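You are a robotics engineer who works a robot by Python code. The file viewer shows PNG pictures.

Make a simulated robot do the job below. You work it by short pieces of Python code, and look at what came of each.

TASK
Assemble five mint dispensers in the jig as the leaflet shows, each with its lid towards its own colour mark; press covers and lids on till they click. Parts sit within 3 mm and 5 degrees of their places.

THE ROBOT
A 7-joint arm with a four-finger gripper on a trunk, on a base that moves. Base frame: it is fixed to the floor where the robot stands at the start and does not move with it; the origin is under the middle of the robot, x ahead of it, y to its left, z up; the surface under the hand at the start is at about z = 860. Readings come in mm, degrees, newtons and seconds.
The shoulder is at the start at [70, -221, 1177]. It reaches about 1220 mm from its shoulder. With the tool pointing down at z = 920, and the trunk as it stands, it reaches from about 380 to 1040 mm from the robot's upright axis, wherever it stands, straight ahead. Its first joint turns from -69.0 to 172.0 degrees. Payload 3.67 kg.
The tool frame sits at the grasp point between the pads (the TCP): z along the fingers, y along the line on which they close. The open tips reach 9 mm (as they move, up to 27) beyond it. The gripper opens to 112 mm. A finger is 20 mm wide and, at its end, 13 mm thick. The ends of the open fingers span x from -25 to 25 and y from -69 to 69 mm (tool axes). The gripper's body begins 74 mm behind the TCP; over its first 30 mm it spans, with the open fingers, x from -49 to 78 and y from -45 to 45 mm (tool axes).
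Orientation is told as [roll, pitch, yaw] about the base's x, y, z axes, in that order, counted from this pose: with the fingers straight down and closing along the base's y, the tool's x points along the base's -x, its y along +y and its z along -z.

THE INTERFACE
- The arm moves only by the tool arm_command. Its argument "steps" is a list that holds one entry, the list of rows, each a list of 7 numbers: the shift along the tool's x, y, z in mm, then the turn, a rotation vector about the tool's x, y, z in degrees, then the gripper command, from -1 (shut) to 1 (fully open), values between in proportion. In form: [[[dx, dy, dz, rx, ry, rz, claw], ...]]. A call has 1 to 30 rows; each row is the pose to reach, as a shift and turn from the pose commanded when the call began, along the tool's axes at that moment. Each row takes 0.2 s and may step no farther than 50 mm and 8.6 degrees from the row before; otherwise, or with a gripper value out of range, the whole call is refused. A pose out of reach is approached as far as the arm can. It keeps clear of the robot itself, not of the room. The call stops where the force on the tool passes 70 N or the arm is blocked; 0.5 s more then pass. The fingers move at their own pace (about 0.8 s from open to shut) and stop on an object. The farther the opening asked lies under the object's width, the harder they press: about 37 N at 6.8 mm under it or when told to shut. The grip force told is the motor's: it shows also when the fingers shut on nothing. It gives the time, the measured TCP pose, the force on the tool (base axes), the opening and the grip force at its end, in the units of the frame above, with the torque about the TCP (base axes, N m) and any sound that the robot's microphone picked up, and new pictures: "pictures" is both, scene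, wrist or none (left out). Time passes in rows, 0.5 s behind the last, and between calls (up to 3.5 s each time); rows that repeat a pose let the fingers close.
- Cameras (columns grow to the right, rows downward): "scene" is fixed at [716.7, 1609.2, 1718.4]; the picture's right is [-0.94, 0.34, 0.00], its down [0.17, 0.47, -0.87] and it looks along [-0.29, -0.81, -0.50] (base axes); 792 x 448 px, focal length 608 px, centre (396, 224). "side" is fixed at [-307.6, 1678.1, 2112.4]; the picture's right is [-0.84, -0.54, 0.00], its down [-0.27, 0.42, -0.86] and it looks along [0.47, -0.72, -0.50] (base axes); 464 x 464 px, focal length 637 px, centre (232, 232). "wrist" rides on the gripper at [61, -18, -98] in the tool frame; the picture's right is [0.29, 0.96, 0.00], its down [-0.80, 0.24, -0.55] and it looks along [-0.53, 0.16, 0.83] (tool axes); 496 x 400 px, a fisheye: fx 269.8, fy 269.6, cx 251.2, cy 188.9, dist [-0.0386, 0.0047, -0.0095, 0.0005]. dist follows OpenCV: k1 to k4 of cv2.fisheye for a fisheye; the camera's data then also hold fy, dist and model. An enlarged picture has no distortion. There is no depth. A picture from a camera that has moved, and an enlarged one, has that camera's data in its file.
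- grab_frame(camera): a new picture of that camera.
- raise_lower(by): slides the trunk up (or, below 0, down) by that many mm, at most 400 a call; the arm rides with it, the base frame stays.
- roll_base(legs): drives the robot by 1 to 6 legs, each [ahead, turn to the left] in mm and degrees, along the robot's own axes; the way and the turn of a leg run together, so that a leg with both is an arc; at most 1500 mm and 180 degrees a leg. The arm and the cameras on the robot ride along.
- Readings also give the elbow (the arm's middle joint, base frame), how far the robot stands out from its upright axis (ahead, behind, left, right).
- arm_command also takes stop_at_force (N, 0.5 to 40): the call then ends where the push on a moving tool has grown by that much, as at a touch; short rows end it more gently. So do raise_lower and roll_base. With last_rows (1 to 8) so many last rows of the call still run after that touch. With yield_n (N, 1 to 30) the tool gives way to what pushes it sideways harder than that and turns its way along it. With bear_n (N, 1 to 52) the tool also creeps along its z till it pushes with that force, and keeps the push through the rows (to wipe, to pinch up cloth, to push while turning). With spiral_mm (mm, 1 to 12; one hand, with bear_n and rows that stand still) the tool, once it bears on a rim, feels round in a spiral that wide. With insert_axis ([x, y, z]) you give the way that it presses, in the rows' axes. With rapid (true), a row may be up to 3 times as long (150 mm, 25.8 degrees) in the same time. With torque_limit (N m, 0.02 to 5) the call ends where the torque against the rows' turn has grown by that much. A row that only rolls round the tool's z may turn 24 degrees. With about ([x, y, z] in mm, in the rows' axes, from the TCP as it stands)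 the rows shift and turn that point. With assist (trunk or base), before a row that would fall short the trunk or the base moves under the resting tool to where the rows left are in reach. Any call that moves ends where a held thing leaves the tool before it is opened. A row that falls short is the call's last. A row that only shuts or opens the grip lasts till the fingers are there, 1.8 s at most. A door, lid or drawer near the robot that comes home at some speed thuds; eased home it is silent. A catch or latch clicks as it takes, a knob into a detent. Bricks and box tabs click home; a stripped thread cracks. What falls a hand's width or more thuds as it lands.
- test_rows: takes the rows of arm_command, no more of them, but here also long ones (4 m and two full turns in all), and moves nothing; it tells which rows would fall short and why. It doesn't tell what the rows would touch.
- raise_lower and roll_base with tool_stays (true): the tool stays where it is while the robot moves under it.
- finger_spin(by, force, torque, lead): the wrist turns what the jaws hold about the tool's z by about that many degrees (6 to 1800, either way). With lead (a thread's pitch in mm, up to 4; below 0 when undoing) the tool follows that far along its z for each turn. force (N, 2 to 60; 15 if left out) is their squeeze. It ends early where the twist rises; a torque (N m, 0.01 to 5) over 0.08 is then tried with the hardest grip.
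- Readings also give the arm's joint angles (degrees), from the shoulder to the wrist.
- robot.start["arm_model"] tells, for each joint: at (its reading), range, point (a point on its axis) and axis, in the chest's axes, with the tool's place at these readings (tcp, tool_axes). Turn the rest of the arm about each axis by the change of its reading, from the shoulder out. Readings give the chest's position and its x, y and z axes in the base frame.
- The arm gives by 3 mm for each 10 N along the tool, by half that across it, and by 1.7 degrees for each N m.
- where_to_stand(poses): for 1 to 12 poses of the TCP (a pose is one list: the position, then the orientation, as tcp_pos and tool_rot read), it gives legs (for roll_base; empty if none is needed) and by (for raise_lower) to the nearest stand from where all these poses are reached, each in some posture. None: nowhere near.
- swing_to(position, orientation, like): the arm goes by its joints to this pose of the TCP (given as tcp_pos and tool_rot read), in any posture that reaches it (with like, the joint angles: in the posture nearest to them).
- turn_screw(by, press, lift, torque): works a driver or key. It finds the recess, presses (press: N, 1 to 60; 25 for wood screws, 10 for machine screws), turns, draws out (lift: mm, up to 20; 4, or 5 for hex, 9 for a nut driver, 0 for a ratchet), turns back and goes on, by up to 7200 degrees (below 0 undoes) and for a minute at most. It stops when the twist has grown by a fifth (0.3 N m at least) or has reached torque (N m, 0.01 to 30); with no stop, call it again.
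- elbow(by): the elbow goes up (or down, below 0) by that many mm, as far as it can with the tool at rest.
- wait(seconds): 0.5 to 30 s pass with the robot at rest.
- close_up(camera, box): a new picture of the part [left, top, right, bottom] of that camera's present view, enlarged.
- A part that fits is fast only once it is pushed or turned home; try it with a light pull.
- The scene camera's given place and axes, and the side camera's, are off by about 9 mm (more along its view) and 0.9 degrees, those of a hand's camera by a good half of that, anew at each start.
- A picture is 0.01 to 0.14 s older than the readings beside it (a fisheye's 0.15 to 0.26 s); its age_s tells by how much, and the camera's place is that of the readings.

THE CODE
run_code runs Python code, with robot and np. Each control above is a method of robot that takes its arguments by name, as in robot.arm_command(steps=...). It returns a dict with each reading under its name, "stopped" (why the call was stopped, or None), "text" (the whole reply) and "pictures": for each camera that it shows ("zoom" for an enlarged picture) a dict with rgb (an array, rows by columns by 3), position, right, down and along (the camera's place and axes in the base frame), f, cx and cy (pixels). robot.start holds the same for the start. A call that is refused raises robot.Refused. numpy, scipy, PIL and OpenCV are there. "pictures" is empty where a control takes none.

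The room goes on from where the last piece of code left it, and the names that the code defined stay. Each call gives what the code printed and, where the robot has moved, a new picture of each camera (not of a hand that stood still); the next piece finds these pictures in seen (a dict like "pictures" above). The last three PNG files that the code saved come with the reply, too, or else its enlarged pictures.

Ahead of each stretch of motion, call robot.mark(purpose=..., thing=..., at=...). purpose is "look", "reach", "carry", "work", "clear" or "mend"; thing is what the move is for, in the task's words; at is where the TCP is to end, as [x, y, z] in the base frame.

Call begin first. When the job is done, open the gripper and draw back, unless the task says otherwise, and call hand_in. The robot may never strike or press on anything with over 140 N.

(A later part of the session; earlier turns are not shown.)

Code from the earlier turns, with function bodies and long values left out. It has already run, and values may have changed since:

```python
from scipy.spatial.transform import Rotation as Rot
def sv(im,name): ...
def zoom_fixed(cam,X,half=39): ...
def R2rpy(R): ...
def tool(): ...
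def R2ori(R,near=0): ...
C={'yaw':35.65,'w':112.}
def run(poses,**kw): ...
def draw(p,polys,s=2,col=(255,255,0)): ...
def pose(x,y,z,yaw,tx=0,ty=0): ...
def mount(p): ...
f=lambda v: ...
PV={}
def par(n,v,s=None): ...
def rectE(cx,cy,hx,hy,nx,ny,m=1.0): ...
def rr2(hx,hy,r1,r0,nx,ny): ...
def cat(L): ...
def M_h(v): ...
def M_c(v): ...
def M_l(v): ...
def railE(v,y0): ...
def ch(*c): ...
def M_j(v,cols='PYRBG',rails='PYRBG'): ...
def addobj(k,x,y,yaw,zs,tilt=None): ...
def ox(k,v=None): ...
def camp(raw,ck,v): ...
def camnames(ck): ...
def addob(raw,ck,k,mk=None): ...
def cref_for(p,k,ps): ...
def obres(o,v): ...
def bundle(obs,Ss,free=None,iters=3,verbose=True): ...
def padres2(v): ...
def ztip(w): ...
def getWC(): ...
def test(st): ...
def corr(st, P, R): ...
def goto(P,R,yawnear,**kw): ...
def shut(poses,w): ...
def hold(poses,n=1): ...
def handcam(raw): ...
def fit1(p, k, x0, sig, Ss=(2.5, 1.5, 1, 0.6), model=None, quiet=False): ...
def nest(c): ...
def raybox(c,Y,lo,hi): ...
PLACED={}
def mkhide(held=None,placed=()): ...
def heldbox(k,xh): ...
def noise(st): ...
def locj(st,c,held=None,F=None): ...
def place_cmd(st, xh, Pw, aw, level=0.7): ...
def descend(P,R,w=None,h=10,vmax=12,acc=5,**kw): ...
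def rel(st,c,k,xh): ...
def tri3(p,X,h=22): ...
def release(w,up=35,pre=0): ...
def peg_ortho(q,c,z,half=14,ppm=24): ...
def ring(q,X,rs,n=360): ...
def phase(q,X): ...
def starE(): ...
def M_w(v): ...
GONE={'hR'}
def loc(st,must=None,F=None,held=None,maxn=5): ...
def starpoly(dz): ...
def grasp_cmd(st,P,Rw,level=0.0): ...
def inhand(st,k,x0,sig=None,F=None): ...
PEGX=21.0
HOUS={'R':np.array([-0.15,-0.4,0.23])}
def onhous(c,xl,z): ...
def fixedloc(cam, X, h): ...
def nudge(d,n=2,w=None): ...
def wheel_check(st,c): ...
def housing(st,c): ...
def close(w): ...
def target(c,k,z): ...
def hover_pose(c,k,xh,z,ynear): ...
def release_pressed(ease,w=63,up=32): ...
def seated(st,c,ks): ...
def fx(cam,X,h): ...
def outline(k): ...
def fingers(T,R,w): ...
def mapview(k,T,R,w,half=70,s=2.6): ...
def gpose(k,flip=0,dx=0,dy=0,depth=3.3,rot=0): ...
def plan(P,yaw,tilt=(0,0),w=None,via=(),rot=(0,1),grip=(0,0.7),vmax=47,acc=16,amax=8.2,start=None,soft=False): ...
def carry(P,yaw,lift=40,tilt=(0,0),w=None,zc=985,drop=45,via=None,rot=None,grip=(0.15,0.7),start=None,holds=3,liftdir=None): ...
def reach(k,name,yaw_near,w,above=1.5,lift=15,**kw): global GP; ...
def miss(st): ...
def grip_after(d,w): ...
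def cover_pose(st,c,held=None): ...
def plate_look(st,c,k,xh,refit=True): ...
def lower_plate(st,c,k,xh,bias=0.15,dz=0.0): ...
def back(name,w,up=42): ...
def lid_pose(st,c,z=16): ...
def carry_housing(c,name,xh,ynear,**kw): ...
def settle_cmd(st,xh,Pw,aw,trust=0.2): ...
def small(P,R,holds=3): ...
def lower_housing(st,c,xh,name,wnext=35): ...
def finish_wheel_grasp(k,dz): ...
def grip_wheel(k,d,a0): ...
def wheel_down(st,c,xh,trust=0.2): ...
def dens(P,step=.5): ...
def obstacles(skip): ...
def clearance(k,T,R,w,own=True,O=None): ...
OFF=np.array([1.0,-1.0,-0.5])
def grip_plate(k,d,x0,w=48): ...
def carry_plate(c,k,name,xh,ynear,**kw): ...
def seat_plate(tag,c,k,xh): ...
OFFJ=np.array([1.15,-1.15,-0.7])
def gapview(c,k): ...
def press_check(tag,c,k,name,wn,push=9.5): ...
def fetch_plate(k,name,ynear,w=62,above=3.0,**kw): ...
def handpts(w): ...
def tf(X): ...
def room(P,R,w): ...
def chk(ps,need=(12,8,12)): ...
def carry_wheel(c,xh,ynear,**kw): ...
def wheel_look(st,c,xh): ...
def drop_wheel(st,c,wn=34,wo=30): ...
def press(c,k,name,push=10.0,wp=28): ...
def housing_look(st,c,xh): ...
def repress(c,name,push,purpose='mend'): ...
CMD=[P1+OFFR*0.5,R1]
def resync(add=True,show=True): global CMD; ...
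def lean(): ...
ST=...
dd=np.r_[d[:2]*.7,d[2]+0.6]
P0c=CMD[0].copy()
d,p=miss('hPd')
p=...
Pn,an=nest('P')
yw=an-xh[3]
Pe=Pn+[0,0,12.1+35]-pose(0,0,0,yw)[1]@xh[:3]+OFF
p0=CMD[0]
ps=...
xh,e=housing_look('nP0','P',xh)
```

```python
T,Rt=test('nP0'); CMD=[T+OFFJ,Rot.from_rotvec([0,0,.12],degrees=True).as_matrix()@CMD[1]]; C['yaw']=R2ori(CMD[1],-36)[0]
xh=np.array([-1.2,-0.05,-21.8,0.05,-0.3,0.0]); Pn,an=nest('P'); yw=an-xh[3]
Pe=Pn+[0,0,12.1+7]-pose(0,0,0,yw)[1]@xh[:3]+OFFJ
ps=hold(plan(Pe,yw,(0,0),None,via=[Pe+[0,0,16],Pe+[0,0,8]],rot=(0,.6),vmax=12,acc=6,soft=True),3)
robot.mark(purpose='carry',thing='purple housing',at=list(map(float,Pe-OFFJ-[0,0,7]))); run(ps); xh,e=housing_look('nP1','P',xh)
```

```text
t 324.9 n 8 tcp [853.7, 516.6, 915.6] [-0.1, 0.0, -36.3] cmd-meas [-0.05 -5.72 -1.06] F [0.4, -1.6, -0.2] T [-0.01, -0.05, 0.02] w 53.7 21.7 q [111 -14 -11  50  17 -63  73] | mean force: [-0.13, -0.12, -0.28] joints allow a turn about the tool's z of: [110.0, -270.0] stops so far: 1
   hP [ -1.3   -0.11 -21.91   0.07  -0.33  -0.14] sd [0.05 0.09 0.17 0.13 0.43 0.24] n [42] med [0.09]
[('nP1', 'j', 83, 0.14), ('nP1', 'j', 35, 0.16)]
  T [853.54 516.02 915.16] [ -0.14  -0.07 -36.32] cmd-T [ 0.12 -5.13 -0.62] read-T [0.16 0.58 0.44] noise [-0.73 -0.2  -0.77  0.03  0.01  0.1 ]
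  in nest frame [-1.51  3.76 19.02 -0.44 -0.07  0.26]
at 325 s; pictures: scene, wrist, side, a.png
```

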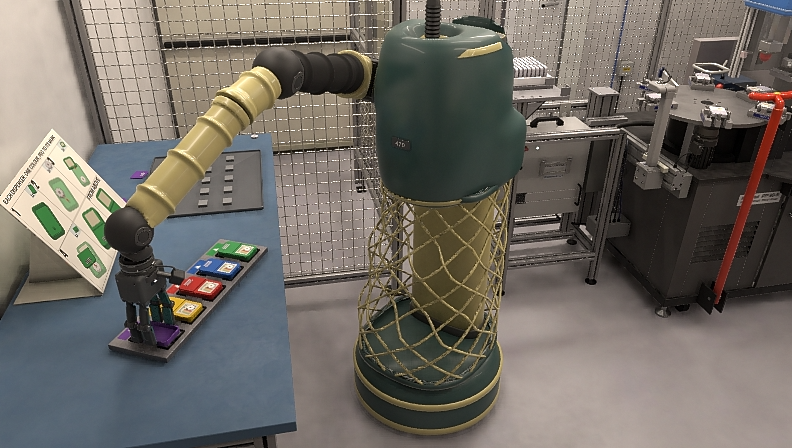

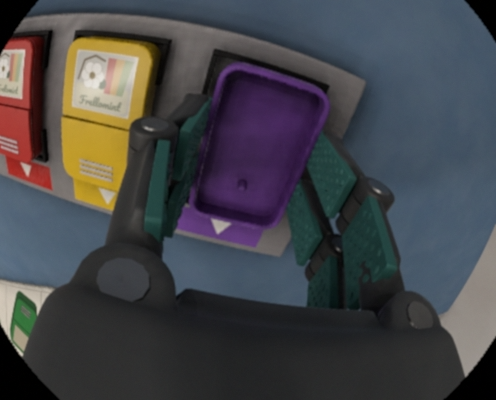

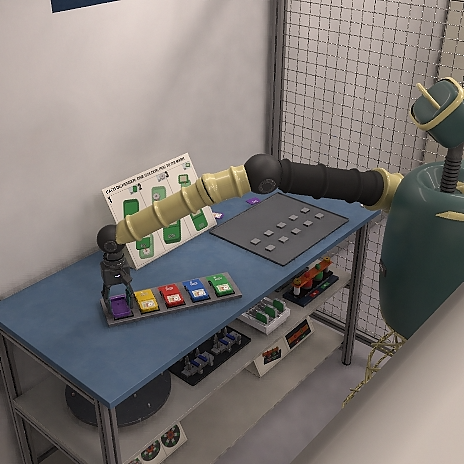

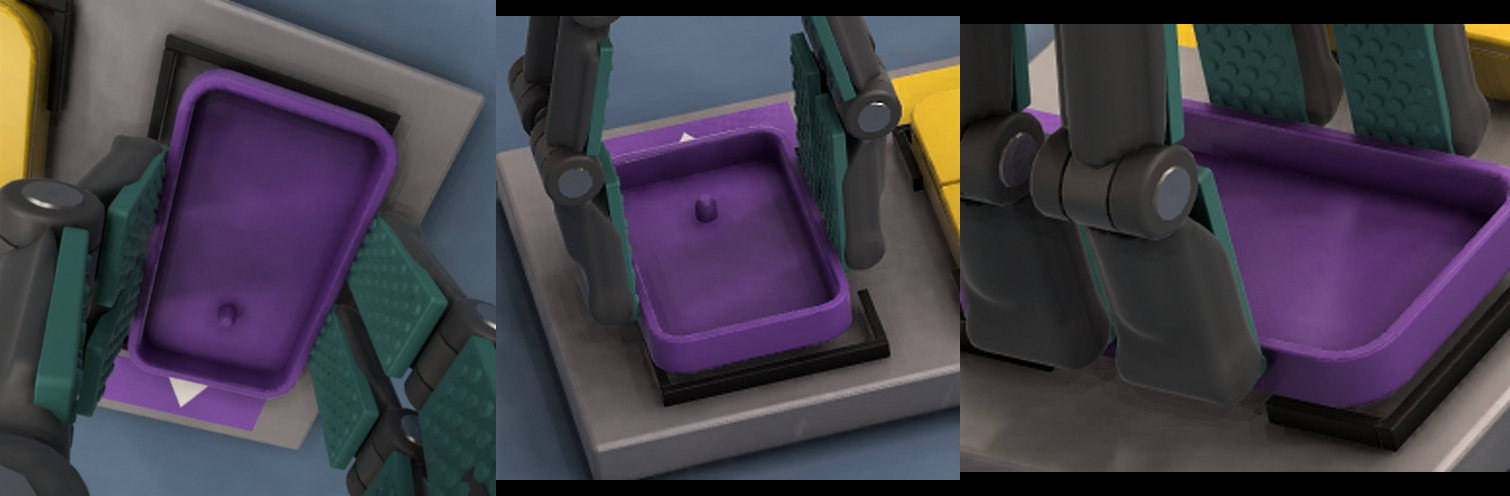

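```python
T,Rt=test('nP1'); CMD[0]=T+OFFJ; xh=np.array([-1.25,-0.08,-21.85,0.05,-0.3,0.0])
P,R=place_cmd('nP1',xh,Pn+[0,0,17.6],an,level=0); print(P-CMD[0]); run(small(P,R)); xh,e=housing_look('nP2','P',xh)
```

```text
[-0.97 -3.93 -1.37]
t 326.2 n 6 tcp [853.0, 513.2, 913.2] [-0.1, 0.0, -36.7] cmd-meas [ 0.72 -2.27 -0.11] F [0.0, 1.0, 2.3] T [0.06, -0.07, 0.06] w 53.7 21.6 q [112 -14 -11  51  17 -62  74] | mean force: [-0.07, 0.63, 2.7] joints allow a turn about the tool's z of: [110.0, -270.0] stops so far: 1
   hP [ -1.27  -0.09 -21.92   0.08  -0.32  -0.08] sd [0.05 0.09 0.17 0.12 0.49 0.25] n [42] med [0.1]
[('nP2', 'j', 82, 0.22), ('nP2', 'j', 34, 0.1)]
  T [853.03 512.58 913.71] [  0.12  -0.2  -36.72] cmd-T [ 0.69 -1.64 -0.61] read-T [-0.03  0.62 -0.51] noise [-0.12  0.16 -0.24 -0.    0.01  0.05]
  in nest frame [ 0.13  0.77 17.51 -0.18 -0.2  -0.13]
at 326 s; pictures: scene, wrist, side, a.png
```

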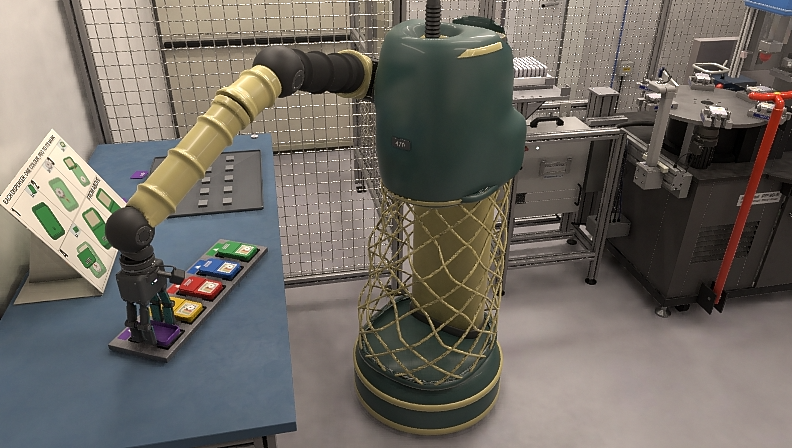

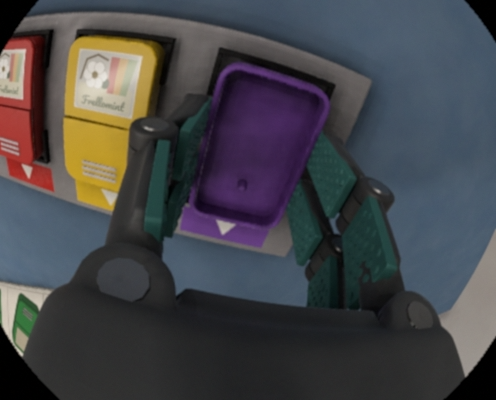

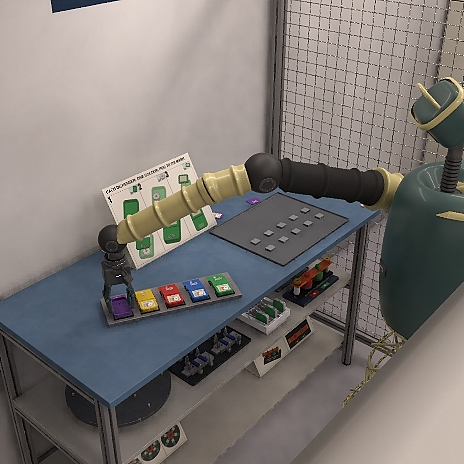

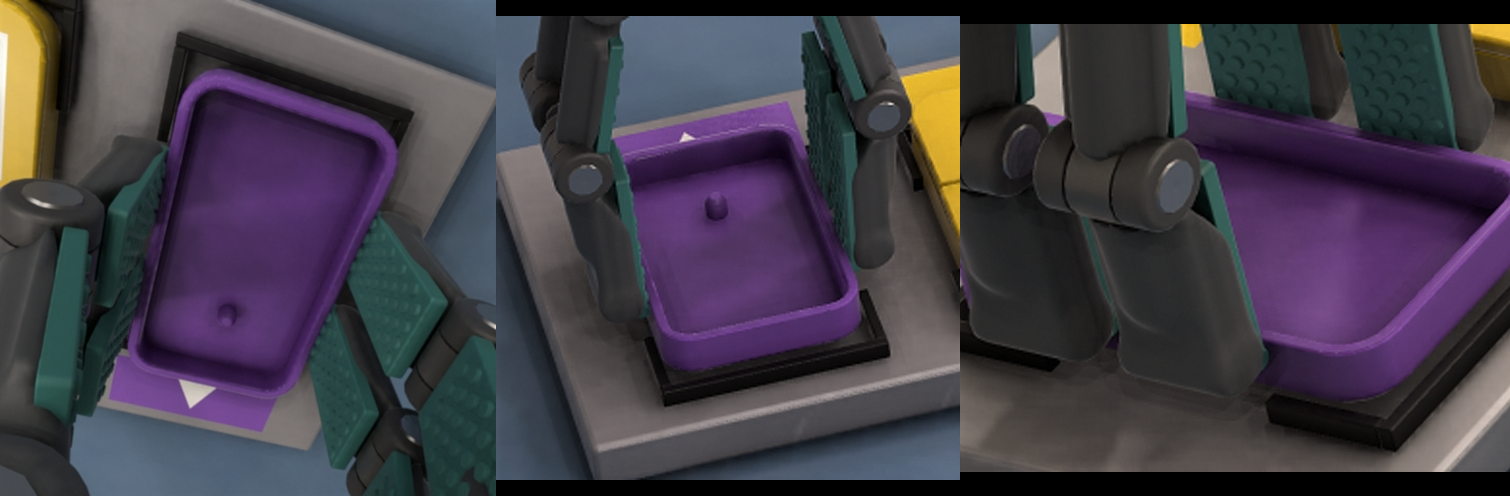

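```python
c='P'; P,R=place_cmd('nP2',xh,Pn+[0,0,12.1],an,level=0); h=CMD[0][2]-P[2]; w,yw=C['w'],C['yaw']; print(P-CMD[0])
run([(P+[0,0,z],R,w,yw) for z in(h+.8,h+.8,h-.8,3,1,-.5,-.5,-.5,-.5)])
xh,e=housing_look('nP3',c,xh)
if e[2]<13.3 and np.abs(e[:2]).max()<1:
    robot.mark(purpose='clear',thing='purple housing',at=list(map(float,CMD[0]-OFF+[0,0,32])))
    run(hold(release(64,32),2)); PLACED[c]=13; locj('nP4',c); HOUS[c],q=housing('nP4',c); sv(tri3(q,Pn+[0,0,10],20),'a.png')
```

```text
[-0.56 -0.54 -5.41]
t 328.1 n 9 tcp [853.1, 513.0, 911.2] [-0.1, -0.6, -36.8] cmd-meas [ 0.06 -2.61 -4.02] F [-0.8, -0.2, 6.8] T [-0.17, -0.26, -0.02] w 53.7 21.3 q [112 -15 -11  51  17 -62  74] | mean force: [-1.24, -0.17, 7.93] joints allow a turn about the tool's z of: [110.0, -270.0] stops so far: 1
   hP [ -1.27  -0.14 -21.51   0.1   -0.14  -1.73] sd [0.05 0.09 0.18 0.13 0.54 0.27] n [41] med [0.21]
[('nP3', 'j', 83, 0.18), ('nP3', 'j', 35, 0.11)]
  T [852.62 511.97 911.4 ] [  0.02  -0.7  -36.83] cmd-T [ 0.54 -1.58 -4.21] read-T [ 0.48  1.03 -0.2 ] noise [-1.07  0.12  0.04  0.01  0.01  0.03]
  in nest frame [ 0.35 -0.   15.19 -0.28 -0.7  -0.24]
at 328 s; pictures: scene, wrist, side, a.png
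```

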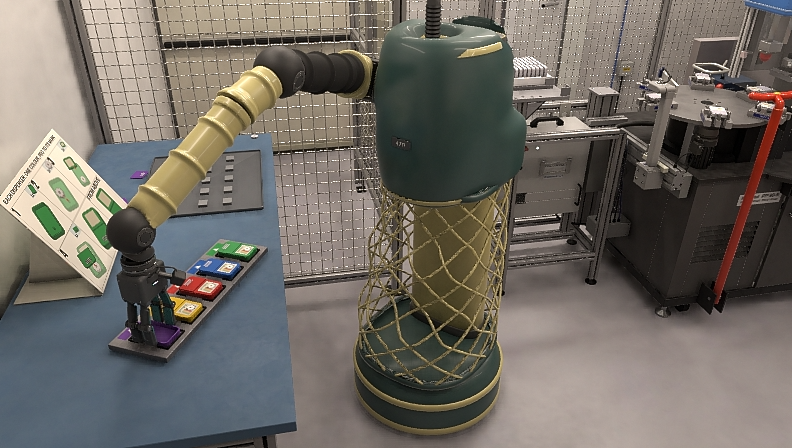

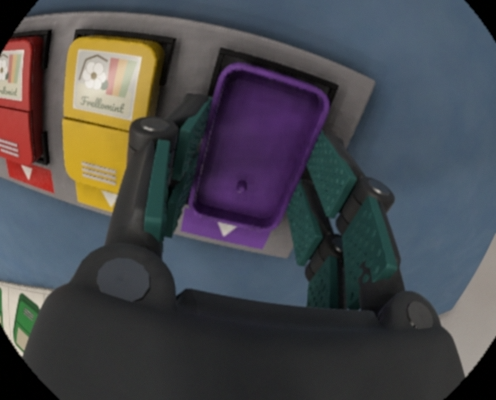

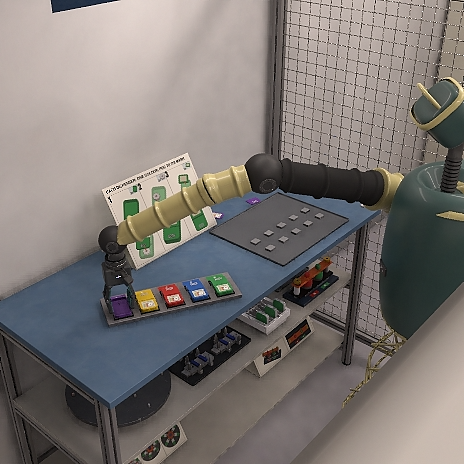

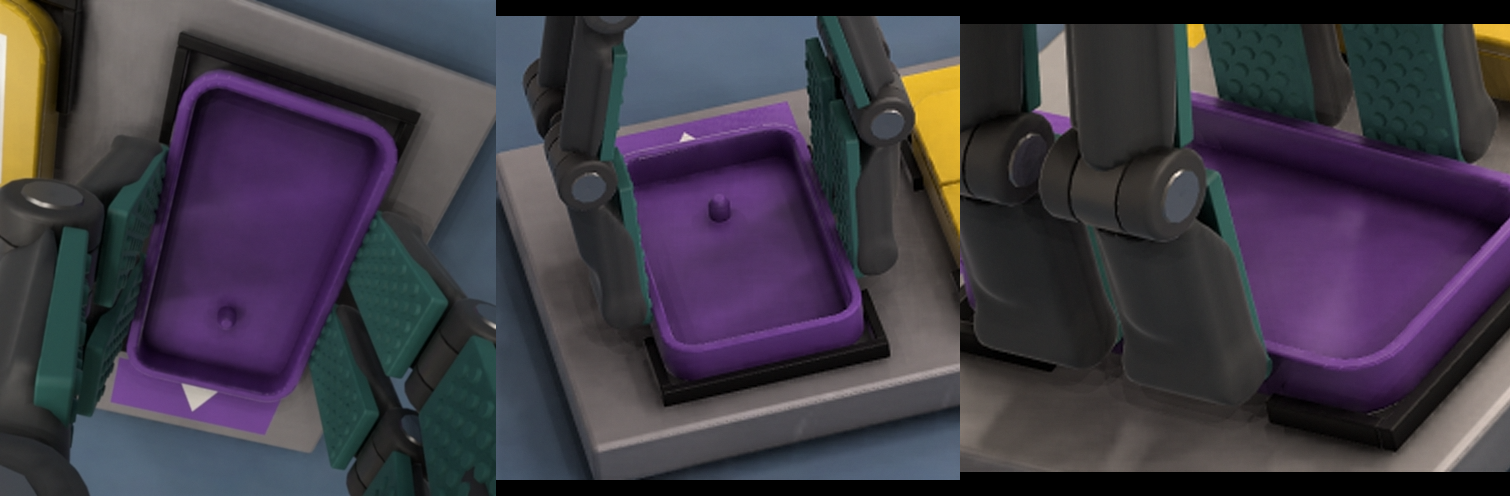

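```python
Rj=pose(0,0,0,an)[1]; P2=P+Rj@[-0.95,0,0]
robot.mark(purpose='mend',thing='purple housing',at=list(map(float,P2-OFFJ)))
run([(P+[0,0,3.5],R,w,yw),((P+P2)/2+[0,0,6.0],R,w,yw)]+[(P2+[0,0,z],R,w,yw) for z in(6.2,6.0,4.6,3,1,-.5,-.5,-.5,-.5)])
xh,e=housing_look('nP5',c,xh)
```

```text
t 330.6 n 11 tcp [852.6, 511.5, 910.4] [-0.1, 0.3, -36.8] cmd-meas [-0.21 -0.54 -3.22] F [-0.2, 0.5, 4.0] T [0.14, 0.22, 0.01] w 53.7 21.6 q [112 -14 -10  51  17 -62  73] | mean force: [-0.42, -0.48, 6.25] joints allow a turn about the tool's z of: [110.0, -270.0] stops so far: 1
   hP [ -1.33  -0.1  -21.5    0.05  -0.2   -2.19] sd [0.05 0.09 0.18 0.13 0.55 0.27] n [41] med [0.16]
[('nP5', 'j', 80, 0.33), ('nP5', 'j', 31, 0.08)]
  T [851.88 511.46 912.88] [ -0.12   0.22 -36.76] cmd-T [ 0.52 -0.51 -5.7 ] read-T [ 0.72  0.04 -2.48] noise [-0.05 -0.32  2.95 -0.09 -0.04  0.05]
  in nest frame [-0.3  -0.9  16.69 -0.42  0.22 -0.17]
at 331 s; pictures: scene, wrist, side, a.png
```

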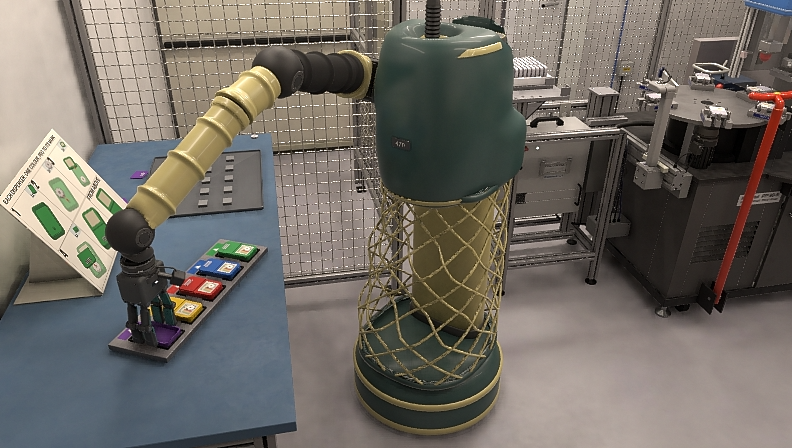

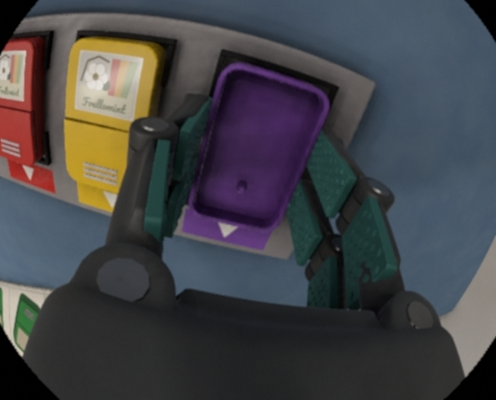

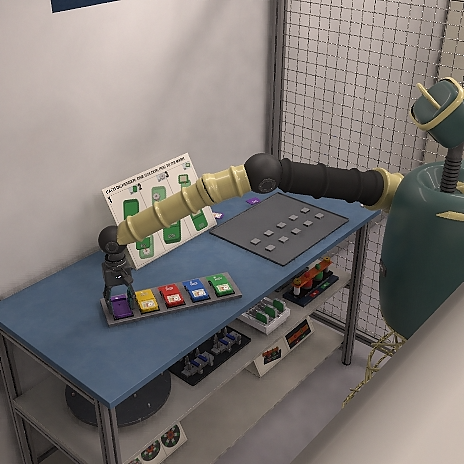

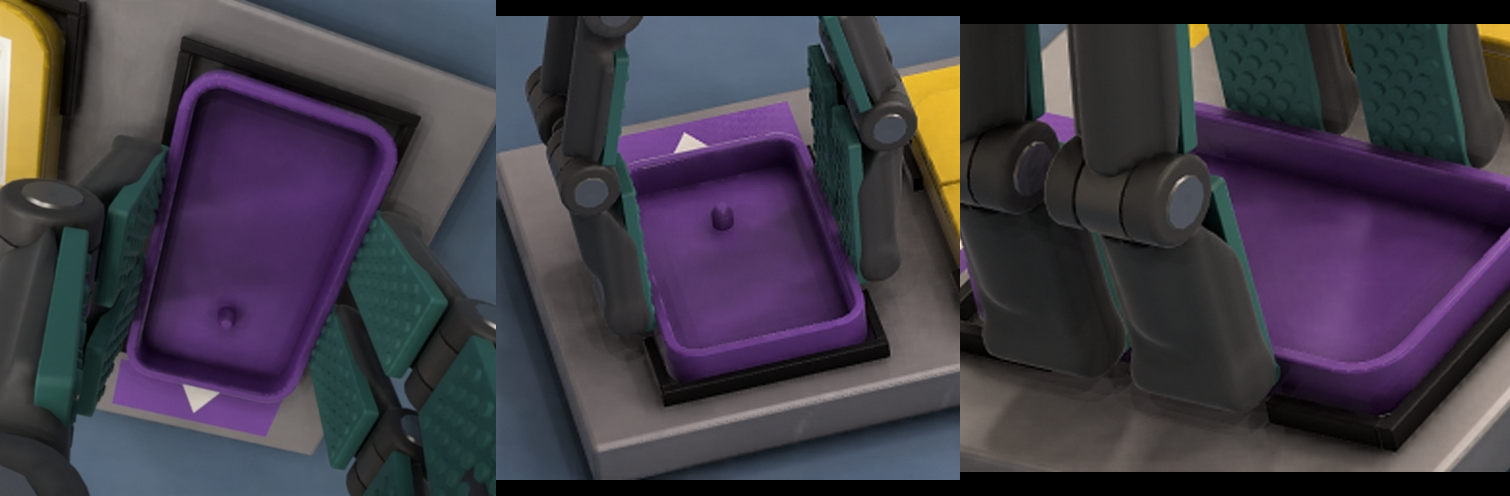

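```python
ims=[]
for cam,h_ in(('side',12),('scene',18)):
    z=zoom_fixed(cam,Pn+[0,0,8],h_); 
    try: q=camp(z,cam,PV)
    except Exception as ex: print(ex); q=z
    rr=np.array([(44,-27+8),(44,27-8),(44-8,27),(-44+8,27),(-44,27-8),(-44,-27+8),(-44+8,-27),(44-8,-27),(44,-27+8)],float)
    ims.append(draw(q,[Pn+np.c_[rr,np.full(len(rr),12.1)]@Rj.T],1))
sv(np.hstack([ims[0][:448],ims[1]]),'a.png')
```

```text
at 331 s; pictures: a.png
```

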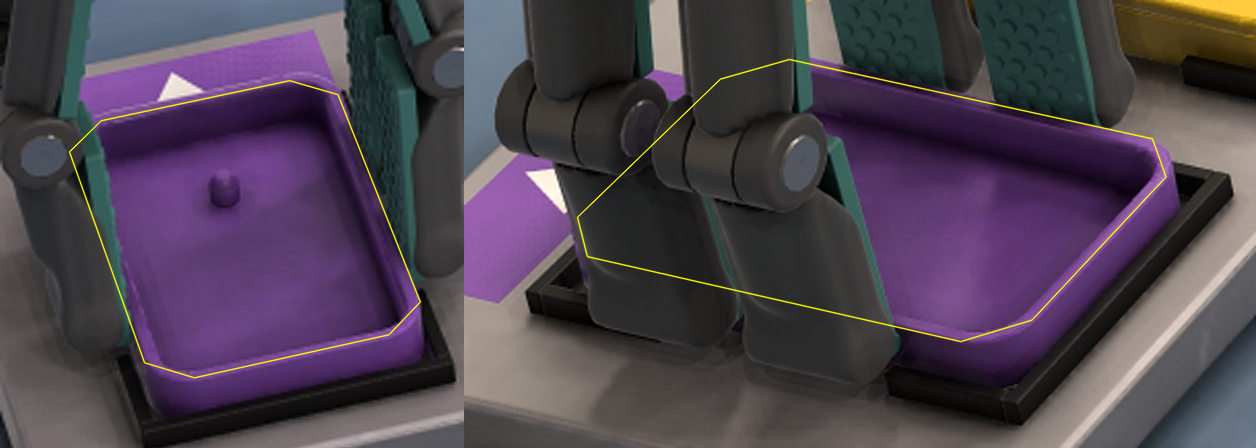

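```python
robot.mark(purpose='clear',thing='purple housing',at=list(map(float,CMD[0]-OFF+[0,0,35])))
run(hold(release(62,35,pre=1.5),2)); PLACED[c]=13; locj('nP6',c); HOUS[c],q=housing('nP6',c); sv(tri3(q,Pn+[0,0,10],20),'a.png')
for rot in(-90,-45,0,45,90):
    T,R=gpose('w2',0,depth=2.5,rot=rot); print(rot,R2ori(R,-30)[0].round(1),room(T,R,35),clearance('w2',T,R,35))
```

```text
t 332.1 n 7 tcp [852.2, 510.8, 942.7] [-0.1, -0.2, -36.9] cmd-meas [ 0.19  0.16 -0.52] F [0.2, -0.4, -0.1] T [-0.03, 0.01, -0.01] w 62.3 0.0 q [114 -14 -10  52  17 -63  73] | mean force: [-0.07, -0.06, -0.01] joints allow a turn about the tool's z of: [110.0, -270.0] stops so far: 1
[('nP6', 'j', 114, 0.22), ('nP6', 'j', 49, 0.13)]
  T [852.33 510.99 942.16] [  0.04  -0.08 -36.81] cmd-T [ 0.07 -0.03  0.02] read-T [-0.13 -0.19  0.54] noise [-1.06 -0.25 -0.04  0.01  0.02  0.07]
   hP [851.06 512.4  887.16 -36.84  -0.1   -0.03] sd [0.11 0.08 0.16 0.09 0.23 0.24] n [77] med [0.14]
  housing P [-0.18 -0.51 -0.3 ] top 12.817654416096275
-90 -111.7 [545.15 532.11  40.86] {'w2': 5.1}
-45 -66.7 [559.73 527.97  40.36] {'w2': 5.1}
0 -21.7 [563.23 530.79  42.17] {'w2': 5.1}
45 23.3 [561.63 530.3    9.59] {'w2': 5.1}
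90 68.3 [567.32 532.11  -7.34] {'w2': 5.1}
at 332 s; pictures: scene, wrist, side, a.png
```

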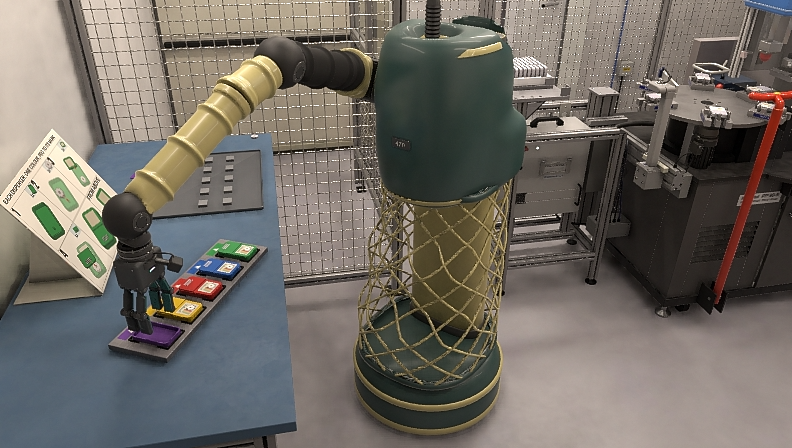

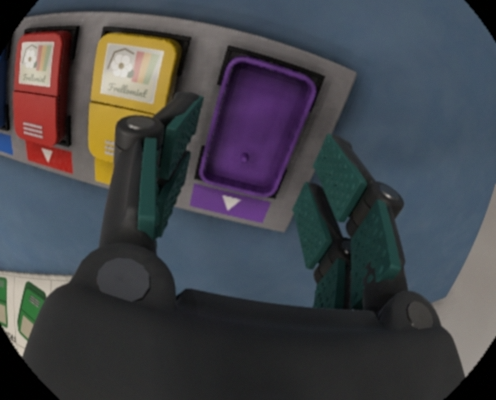

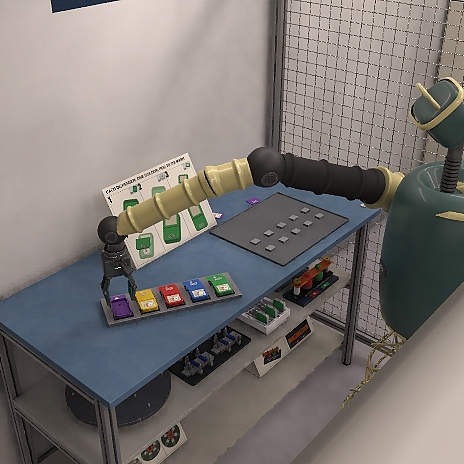

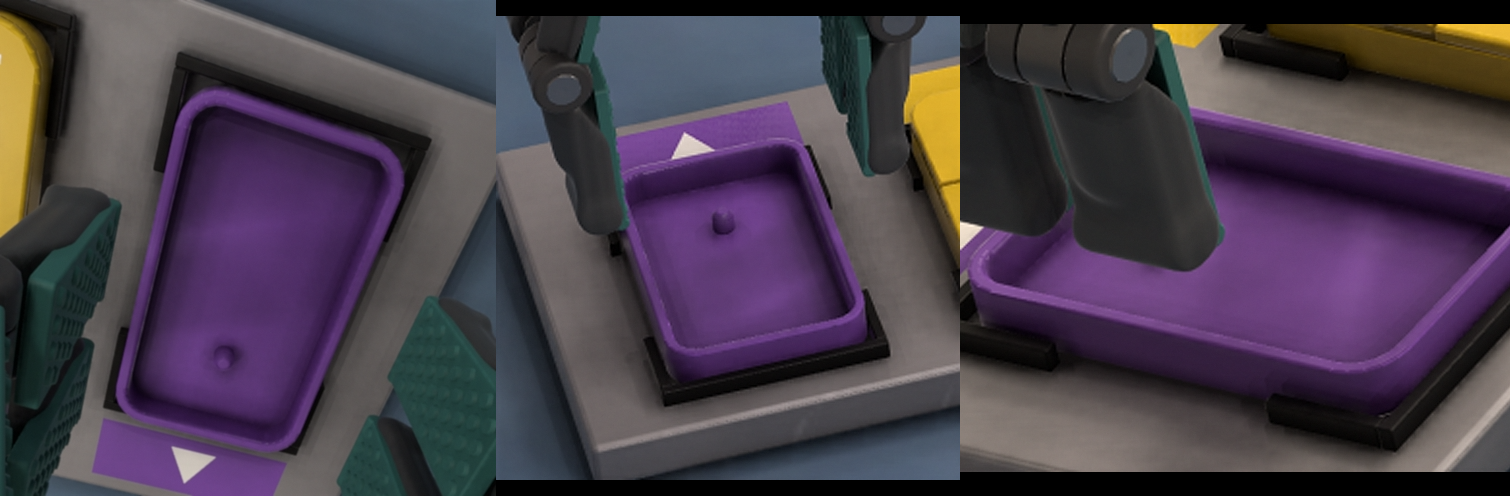

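```python
CMD[0]=CMD[0]+[0.7,-0.7,-0.4]; SYNC=[]; SYNC.append([CMD[0].copy(),CMD[1].copy(),*tool()])
GP=('w2',0,dict(dx=0,dy=0,depth=2.5,rot=0)); Tg,Rg=gpose('w2',0,**GP[2]); Pe=Tg+OFF+[4,10,45]; p0=CMD[0]
ps=plan(Pe,R2ori(Rg,-30)[0],(0,0),35,via=[p0+[-10,-25,30],[735,100,990],[640,-300,985],Pe+[12,40,22]],rot=(.1,.9),grip=(.2,.7),vmax=49.6,acc=9.5)
print(len(ps)); print(np.array([np.r_[p_[0],p_[3]] for p_ in ps]).round(1)[[0,1,2,3,4,5,8,12,16,20,-6,-5,-4,-3,-2,-1]])
ps=hold(ps,max(0,min(2,30-len(ps)))); chk(ps,need=(40,30,30)); robot.mark(purpose='reach',thing='wheel',at=list(map(float,Tg))); run(ps); lean(); resync()
```

```text
29
[[ 851.2  505.1  946.5  -36.7]
 [ 846.6  491.1  954.   -36.7]
 [ 839.3  467.7  961.4  -36.7]
 [ 829.6  435.   968.   -36.7]
 [ 817.5  393.2  973.5  -36.5]
 [ 804.5  347.4  977.6  -35.7]
 [ 766.1  209.5  984.3  -33.4]
 [ 717.9   24.7  987.9  -30.3]
 [ 672.1 -160.8  986.4  -27.2]
 [ 609.9 -341.   977.7  -24.1]
 [ 542.5 -466.4  962.3  -21.7]
 [ 522.7 -502.8  955.1  -21.7]
 [ 508.2 -531.5  947.8  -21.7]
 [ 498.9 -552.2  940.9  -21.7]
 [ 494.  -564.9  935.4  -21.7]
 [ 492.5 -569.6  933.   -21.7]]
  room: leaflet, wall, fence [162.14 324.95  52.64] rows 30
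t 338.3 n 30 tcp [491.8, -569.2, 932.7] [0.2, 0.3, -21.8] cmd-meas [ 0.72 -0.36  0.31] F [-0.1, -0.3, -0.4] T [0.03, -0.02, -0.04] w 34.1 0.1 q [169  34 -90 125  27 -24 -57] | joints allow a turn about the tool's z of: [270.0, -110.0] stops so far: 1
  lean 0.04
  resync [ 0.41 -0.62 -1.52  0.07  0.04 -0.01] n 2
at 338 s; pictures: scene, wrist, side
```

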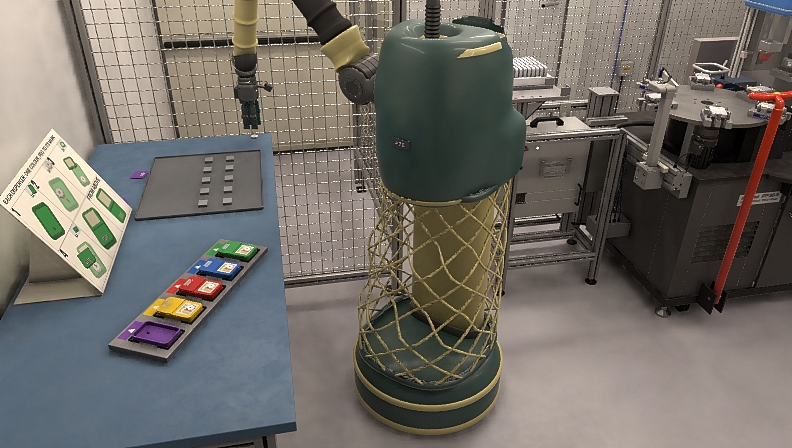

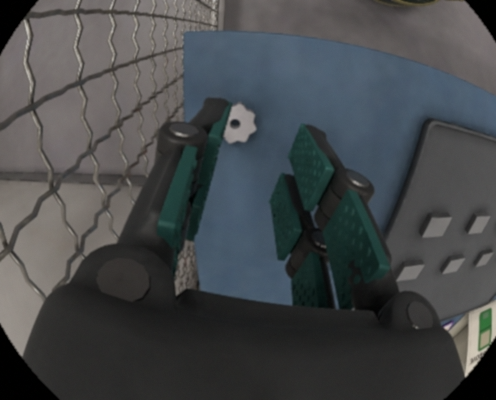

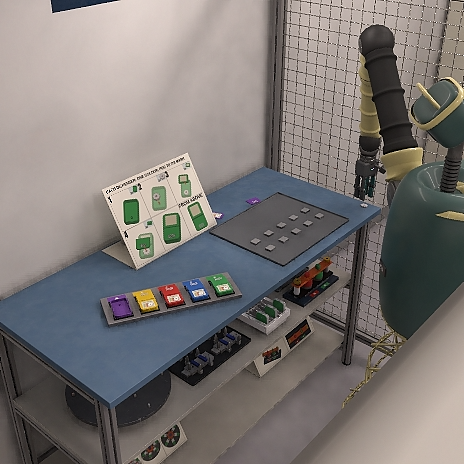

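```python
Pe=Tg+OFF+[0,0,5]
ps=chk(hold(plan(Pe,C['yaw'],(0,0),35,via=[Pe+[0,0,22],Pe+[0,0,10]],vmax=15,acc=7,soft=True),3)); run(ps); resync()
d,p=miss('w2a'); sv(tri3(p,ox('w2')[:3]+[0,0,5],13),'a.png')
```

```text
room: leaflet, wall, fence [564.46 528.5   42.14] rows 8
t 340.0 n 8 tcp [486.9, -577.7, 895.2] [0.1, 0.3, -21.8] cmd-meas [ 1.62 -1.86 -2.19] F [0.9, 0.1, -0.5] T [-0.02, 0.01, -0.01] w 34.1 0.1 q [165  38 -89 124  39 -23 -69] | mean force: [0.18, -0.17, 0.22] joints allow a turn about the tool's z of: [270.0, -110.0] stops so far: 1
  resync [-0.25  0.3   0.33  0.03  0.1  -0.01] n 3
[('w2a', 'w2', 79, 0.5)]
  T [ 487.16 -579.29  894.16] [  0.16   0.28 -21.78] cmd-T [ 1.12  0.03 -0.83] read-T [-0.26  1.59  1.04] noise [-0.52 -0.41 -0.5  -0.    0.02 -0.02] sd [0.17 0.17 0.24]
  miss (hand axes) [ 0.07  0.81 -5.65] rot [-0.16 -0.28  0.13]
   w2 [ 487.54 -578.55  864.09  -21.61   -0.25    0.  ] sd [0.17 0.03 0.35 0.26 0.53 0.5 ] n [80] med [0.41]
  free fit - map [ 0.01  0.   -0.02  0.05 -0.25  0.  ]
at 340 s; pictures: scene, wrist, side, a.png
```

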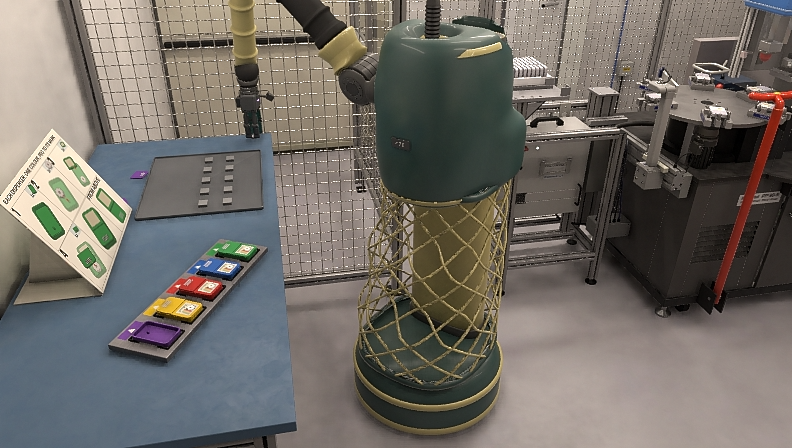

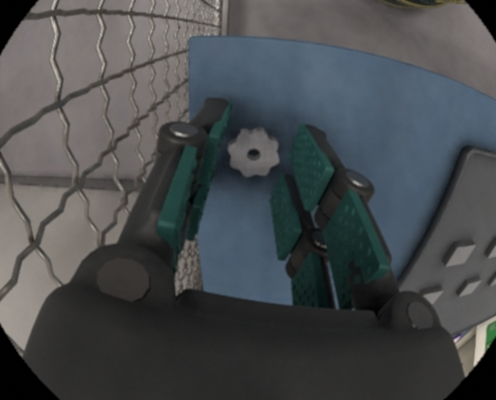

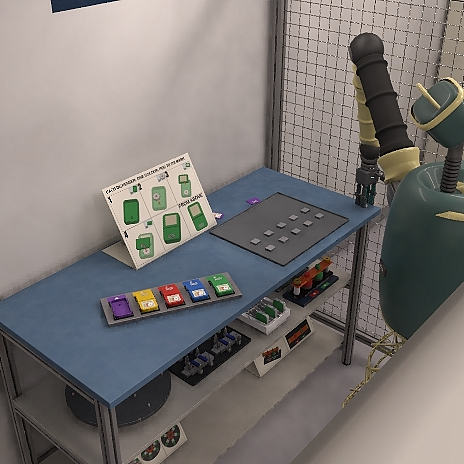

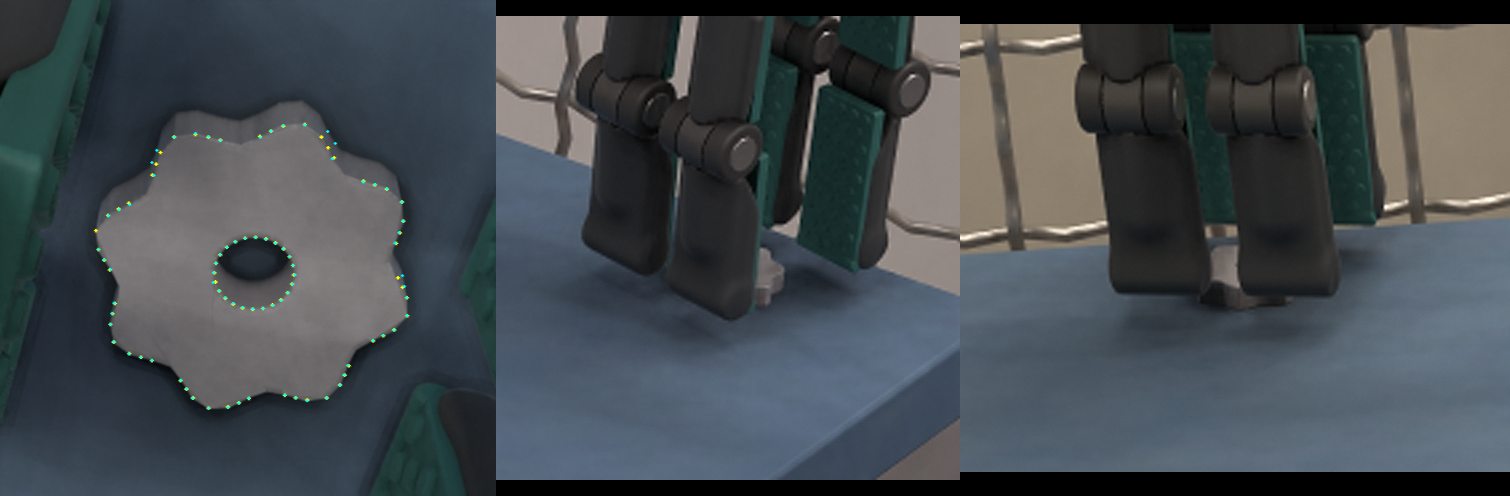

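```python
d,p=finish_wheel_grasp('w2',-5.5); resync()
if np.linalg.norm(d)<2.0 and abs(ST['force'][2])<3: xh=grip_wheel('w2',d,0); print(xh); resync()
```

```text
t 341.3 n 6 tcp [488.3, -577.8, 889.5] [0.1, 0.3, -21.8] cmd-meas [ 0.28 -1.24 -1.67] F [-0.1, -0.5, -0.1] T [0.03, 0.0, -0.02] w 34.1 0.0 q [162  39 -89 124  45 -24 -74] | mean force: [0.21, 0.07, -0.2] joints allow a turn about the tool's z of: [270.0, -110.0] stops so far: 1
[('w2b', 'w2', 79, 0.44)]
  T [ 488.77 -579.16  888.26] [  0.19   0.17 -21.86] cmd-T [-0.19  0.12 -0.43] read-T [-0.47  1.36  1.24] noise [ 0.3  -2.06 -1.52 -0.03  0.02 -0.03] sd [0.17 0.16 0.23]
  miss (hand axes) [-1.38  0.1   0.25] rot [-0.19 -0.17  0.21]
   w2 [ 487.52 -578.56  864.12  -21.59   -0.22   -0.19] sd [0.16 0.03 0.33 0.25 0.5  0.49] n [79] med [0.41]
  free fit - map [-0.    0.    0.01  0.05 -0.22 -0.19]
  resync [0.29 0.03 0.06 0.02 0.04 0.01] n 4
t 342.4 n 1 tcp [488.0, -578.6, 889.9] [0.1, -0.1, -21.8] cmd-meas [ 0.87 -0.42 -2.01] F [-1.2, -0.9, 2.1] T [0.02, 0.02, 0.05] w 24.4 21.4 q [163  39 -89 124  46 -24 -75] | mean force: [0.16, 0.06, 0.6] joints allow a turn about the tool's z of: [270.0, -110.0] stops so far: 1
   w2 [ -0.42  -0.1  -25.01   0.28  -0.46  -0.68] sd [0.18 0.08 0.39 0.26 0.48 0.48] n [58] med [0.43]
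[ -0.42  -0.1  -25.01   0.28  -0.46  -0.68]
  resync [ 0.11 -0.14  0.14 -0.02 -0.05  0.  ] n 5
at 342 s; pictures: scene, wrist, side, a.png
```

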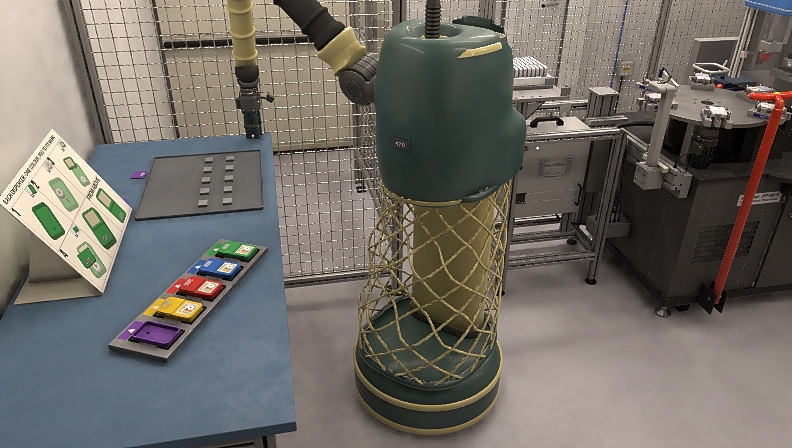

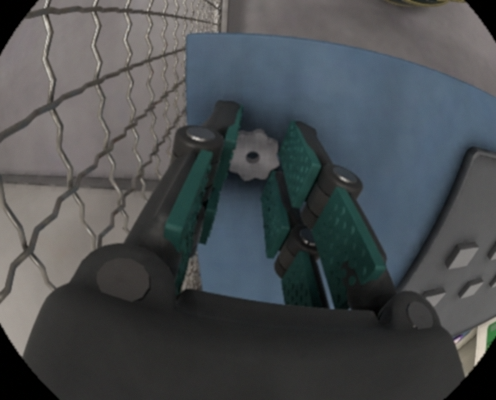

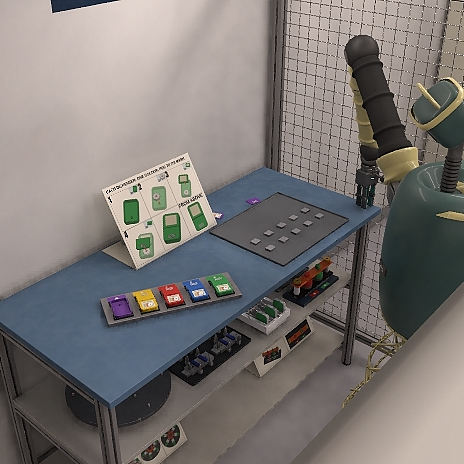

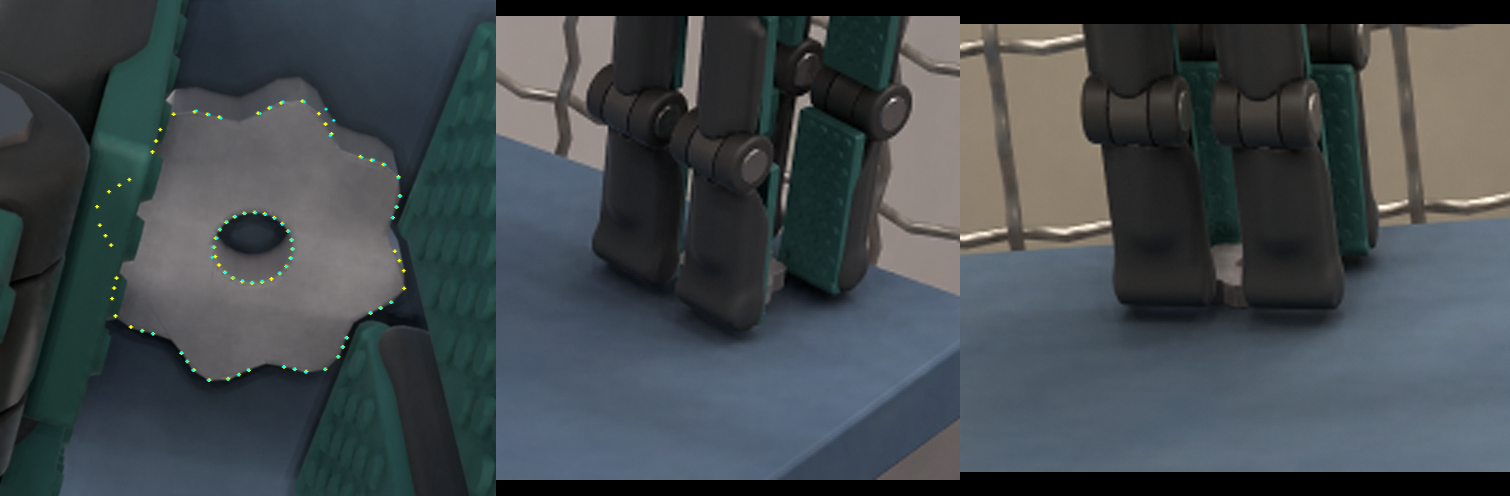

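```python
xh=np.array([-0.55,-0.1,-24.7,0.25,-0.3,-0.3])
Pp,ap=onhous('P',PEGX,40.4); yw=ap-xh[3]; Pw=Pp-pose(0,0,0,yw)[1]@[xh[0],xh[1],0]+OFFJ; Pe=Pw+[0,0,22]; p0=CMD[0]
ps=plan(Pe,yw,(0,0),None,via=[p0+[0,0,22],p0+[8,15,55],[650,-250,985],[745,150,990],Pe+[-16,-36,28]],rot=(.1,.9),vmax=49.7,acc=13)
print(len(ps)); print(np.array([np.r_[p_[0],p_[3]] for p_ in ps]).round(1)[[0,1,2,3,4,5,8,12,16,20,-6,-5,-4,-3,-2,-1]])
ps=hold(ps,max(0,min(2,30-len(ps)))); chk(ps,need=(40,30,30)); robot.mark(purpose='carry',thing='wheel',at=list(map(float,Pp))); run(ps); lean(); resync()
d,p2=wheel_look('wP0','P',xh); sv(tri3(p2,onhous('P',PEGX,24)[0],16),'a.png')
```

```text
28
[[ 489.2 -578.7  898.1  -21.7]
 [ 491.6 -574.2  920.2  -21.7]
 [ 504.2 -548.9  938.4  -21.7]
 [ 524.9 -506.7  948.4  -21.7]
 [ 545.8 -463.8  955.8  -22.4]
 [ 566.8 -420.8  962.2  -23.2]
 [ 624.7 -288.7  976.7  -25.6]
 [ 683.7 -105.   986.4  -28.7]
 [ 731.    82.5  987.4  -31.8]
 [ 786.2  267.6  979.9  -34.9]
 [ 817.6  358.6  971.9  -36.5]
 [ 833.6  403.8  965.6  -37.1]
 [ 848.9  445.8  957.2  -37.1]
 [ 860.1  475.3  948.2  -37.1]
 [ 867.   492.5  940.1  -37.1]
 [ 869.5  498.4  936.   -37.1]]
  room: leaflet, wall, fence [158.69 305.88  43.03] rows 30
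t 348.8 n 30 tcp [867.7, 501.6, 936.6] [-0.2, 0.0, -37.1] cmd-meas [ 1.81 -3.19 -0.56] F [-0.1, -0.1, -0.1] T [-0.04, 0.0, -0.04] w 24.1 22.0 q [113 -14 -13  51  19 -64  72] | mean force: [-0.06, 0.03, -0.49] joints allow a turn about the tool's z of: [110.0, -270.0] stops so far: 1
  lean 0.01
  resync [-0.4   0.47 -0.43 -0.02  0.02  0.03] n 6
[('wP0', 'j', 87, 0.25), ('wP0', 'j', 39, 0.12)]
  T [866.95 500.85 935.59] [ -0.04  -0.   -37.11] cmd-T [ 2.16 -1.97  0.02] read-T [0.75 0.75 1.01] noise [-0.12 -0.85  1.29 -0.01 -0.04  0.06]
  in nest frame [18.92 -0.45 36.54 -0.34 -0.3  -0.32]
  peg - hole [  1.9   -0.18 -21.84]
at 349 s; pictures: scene, wrist, side, a.png
```

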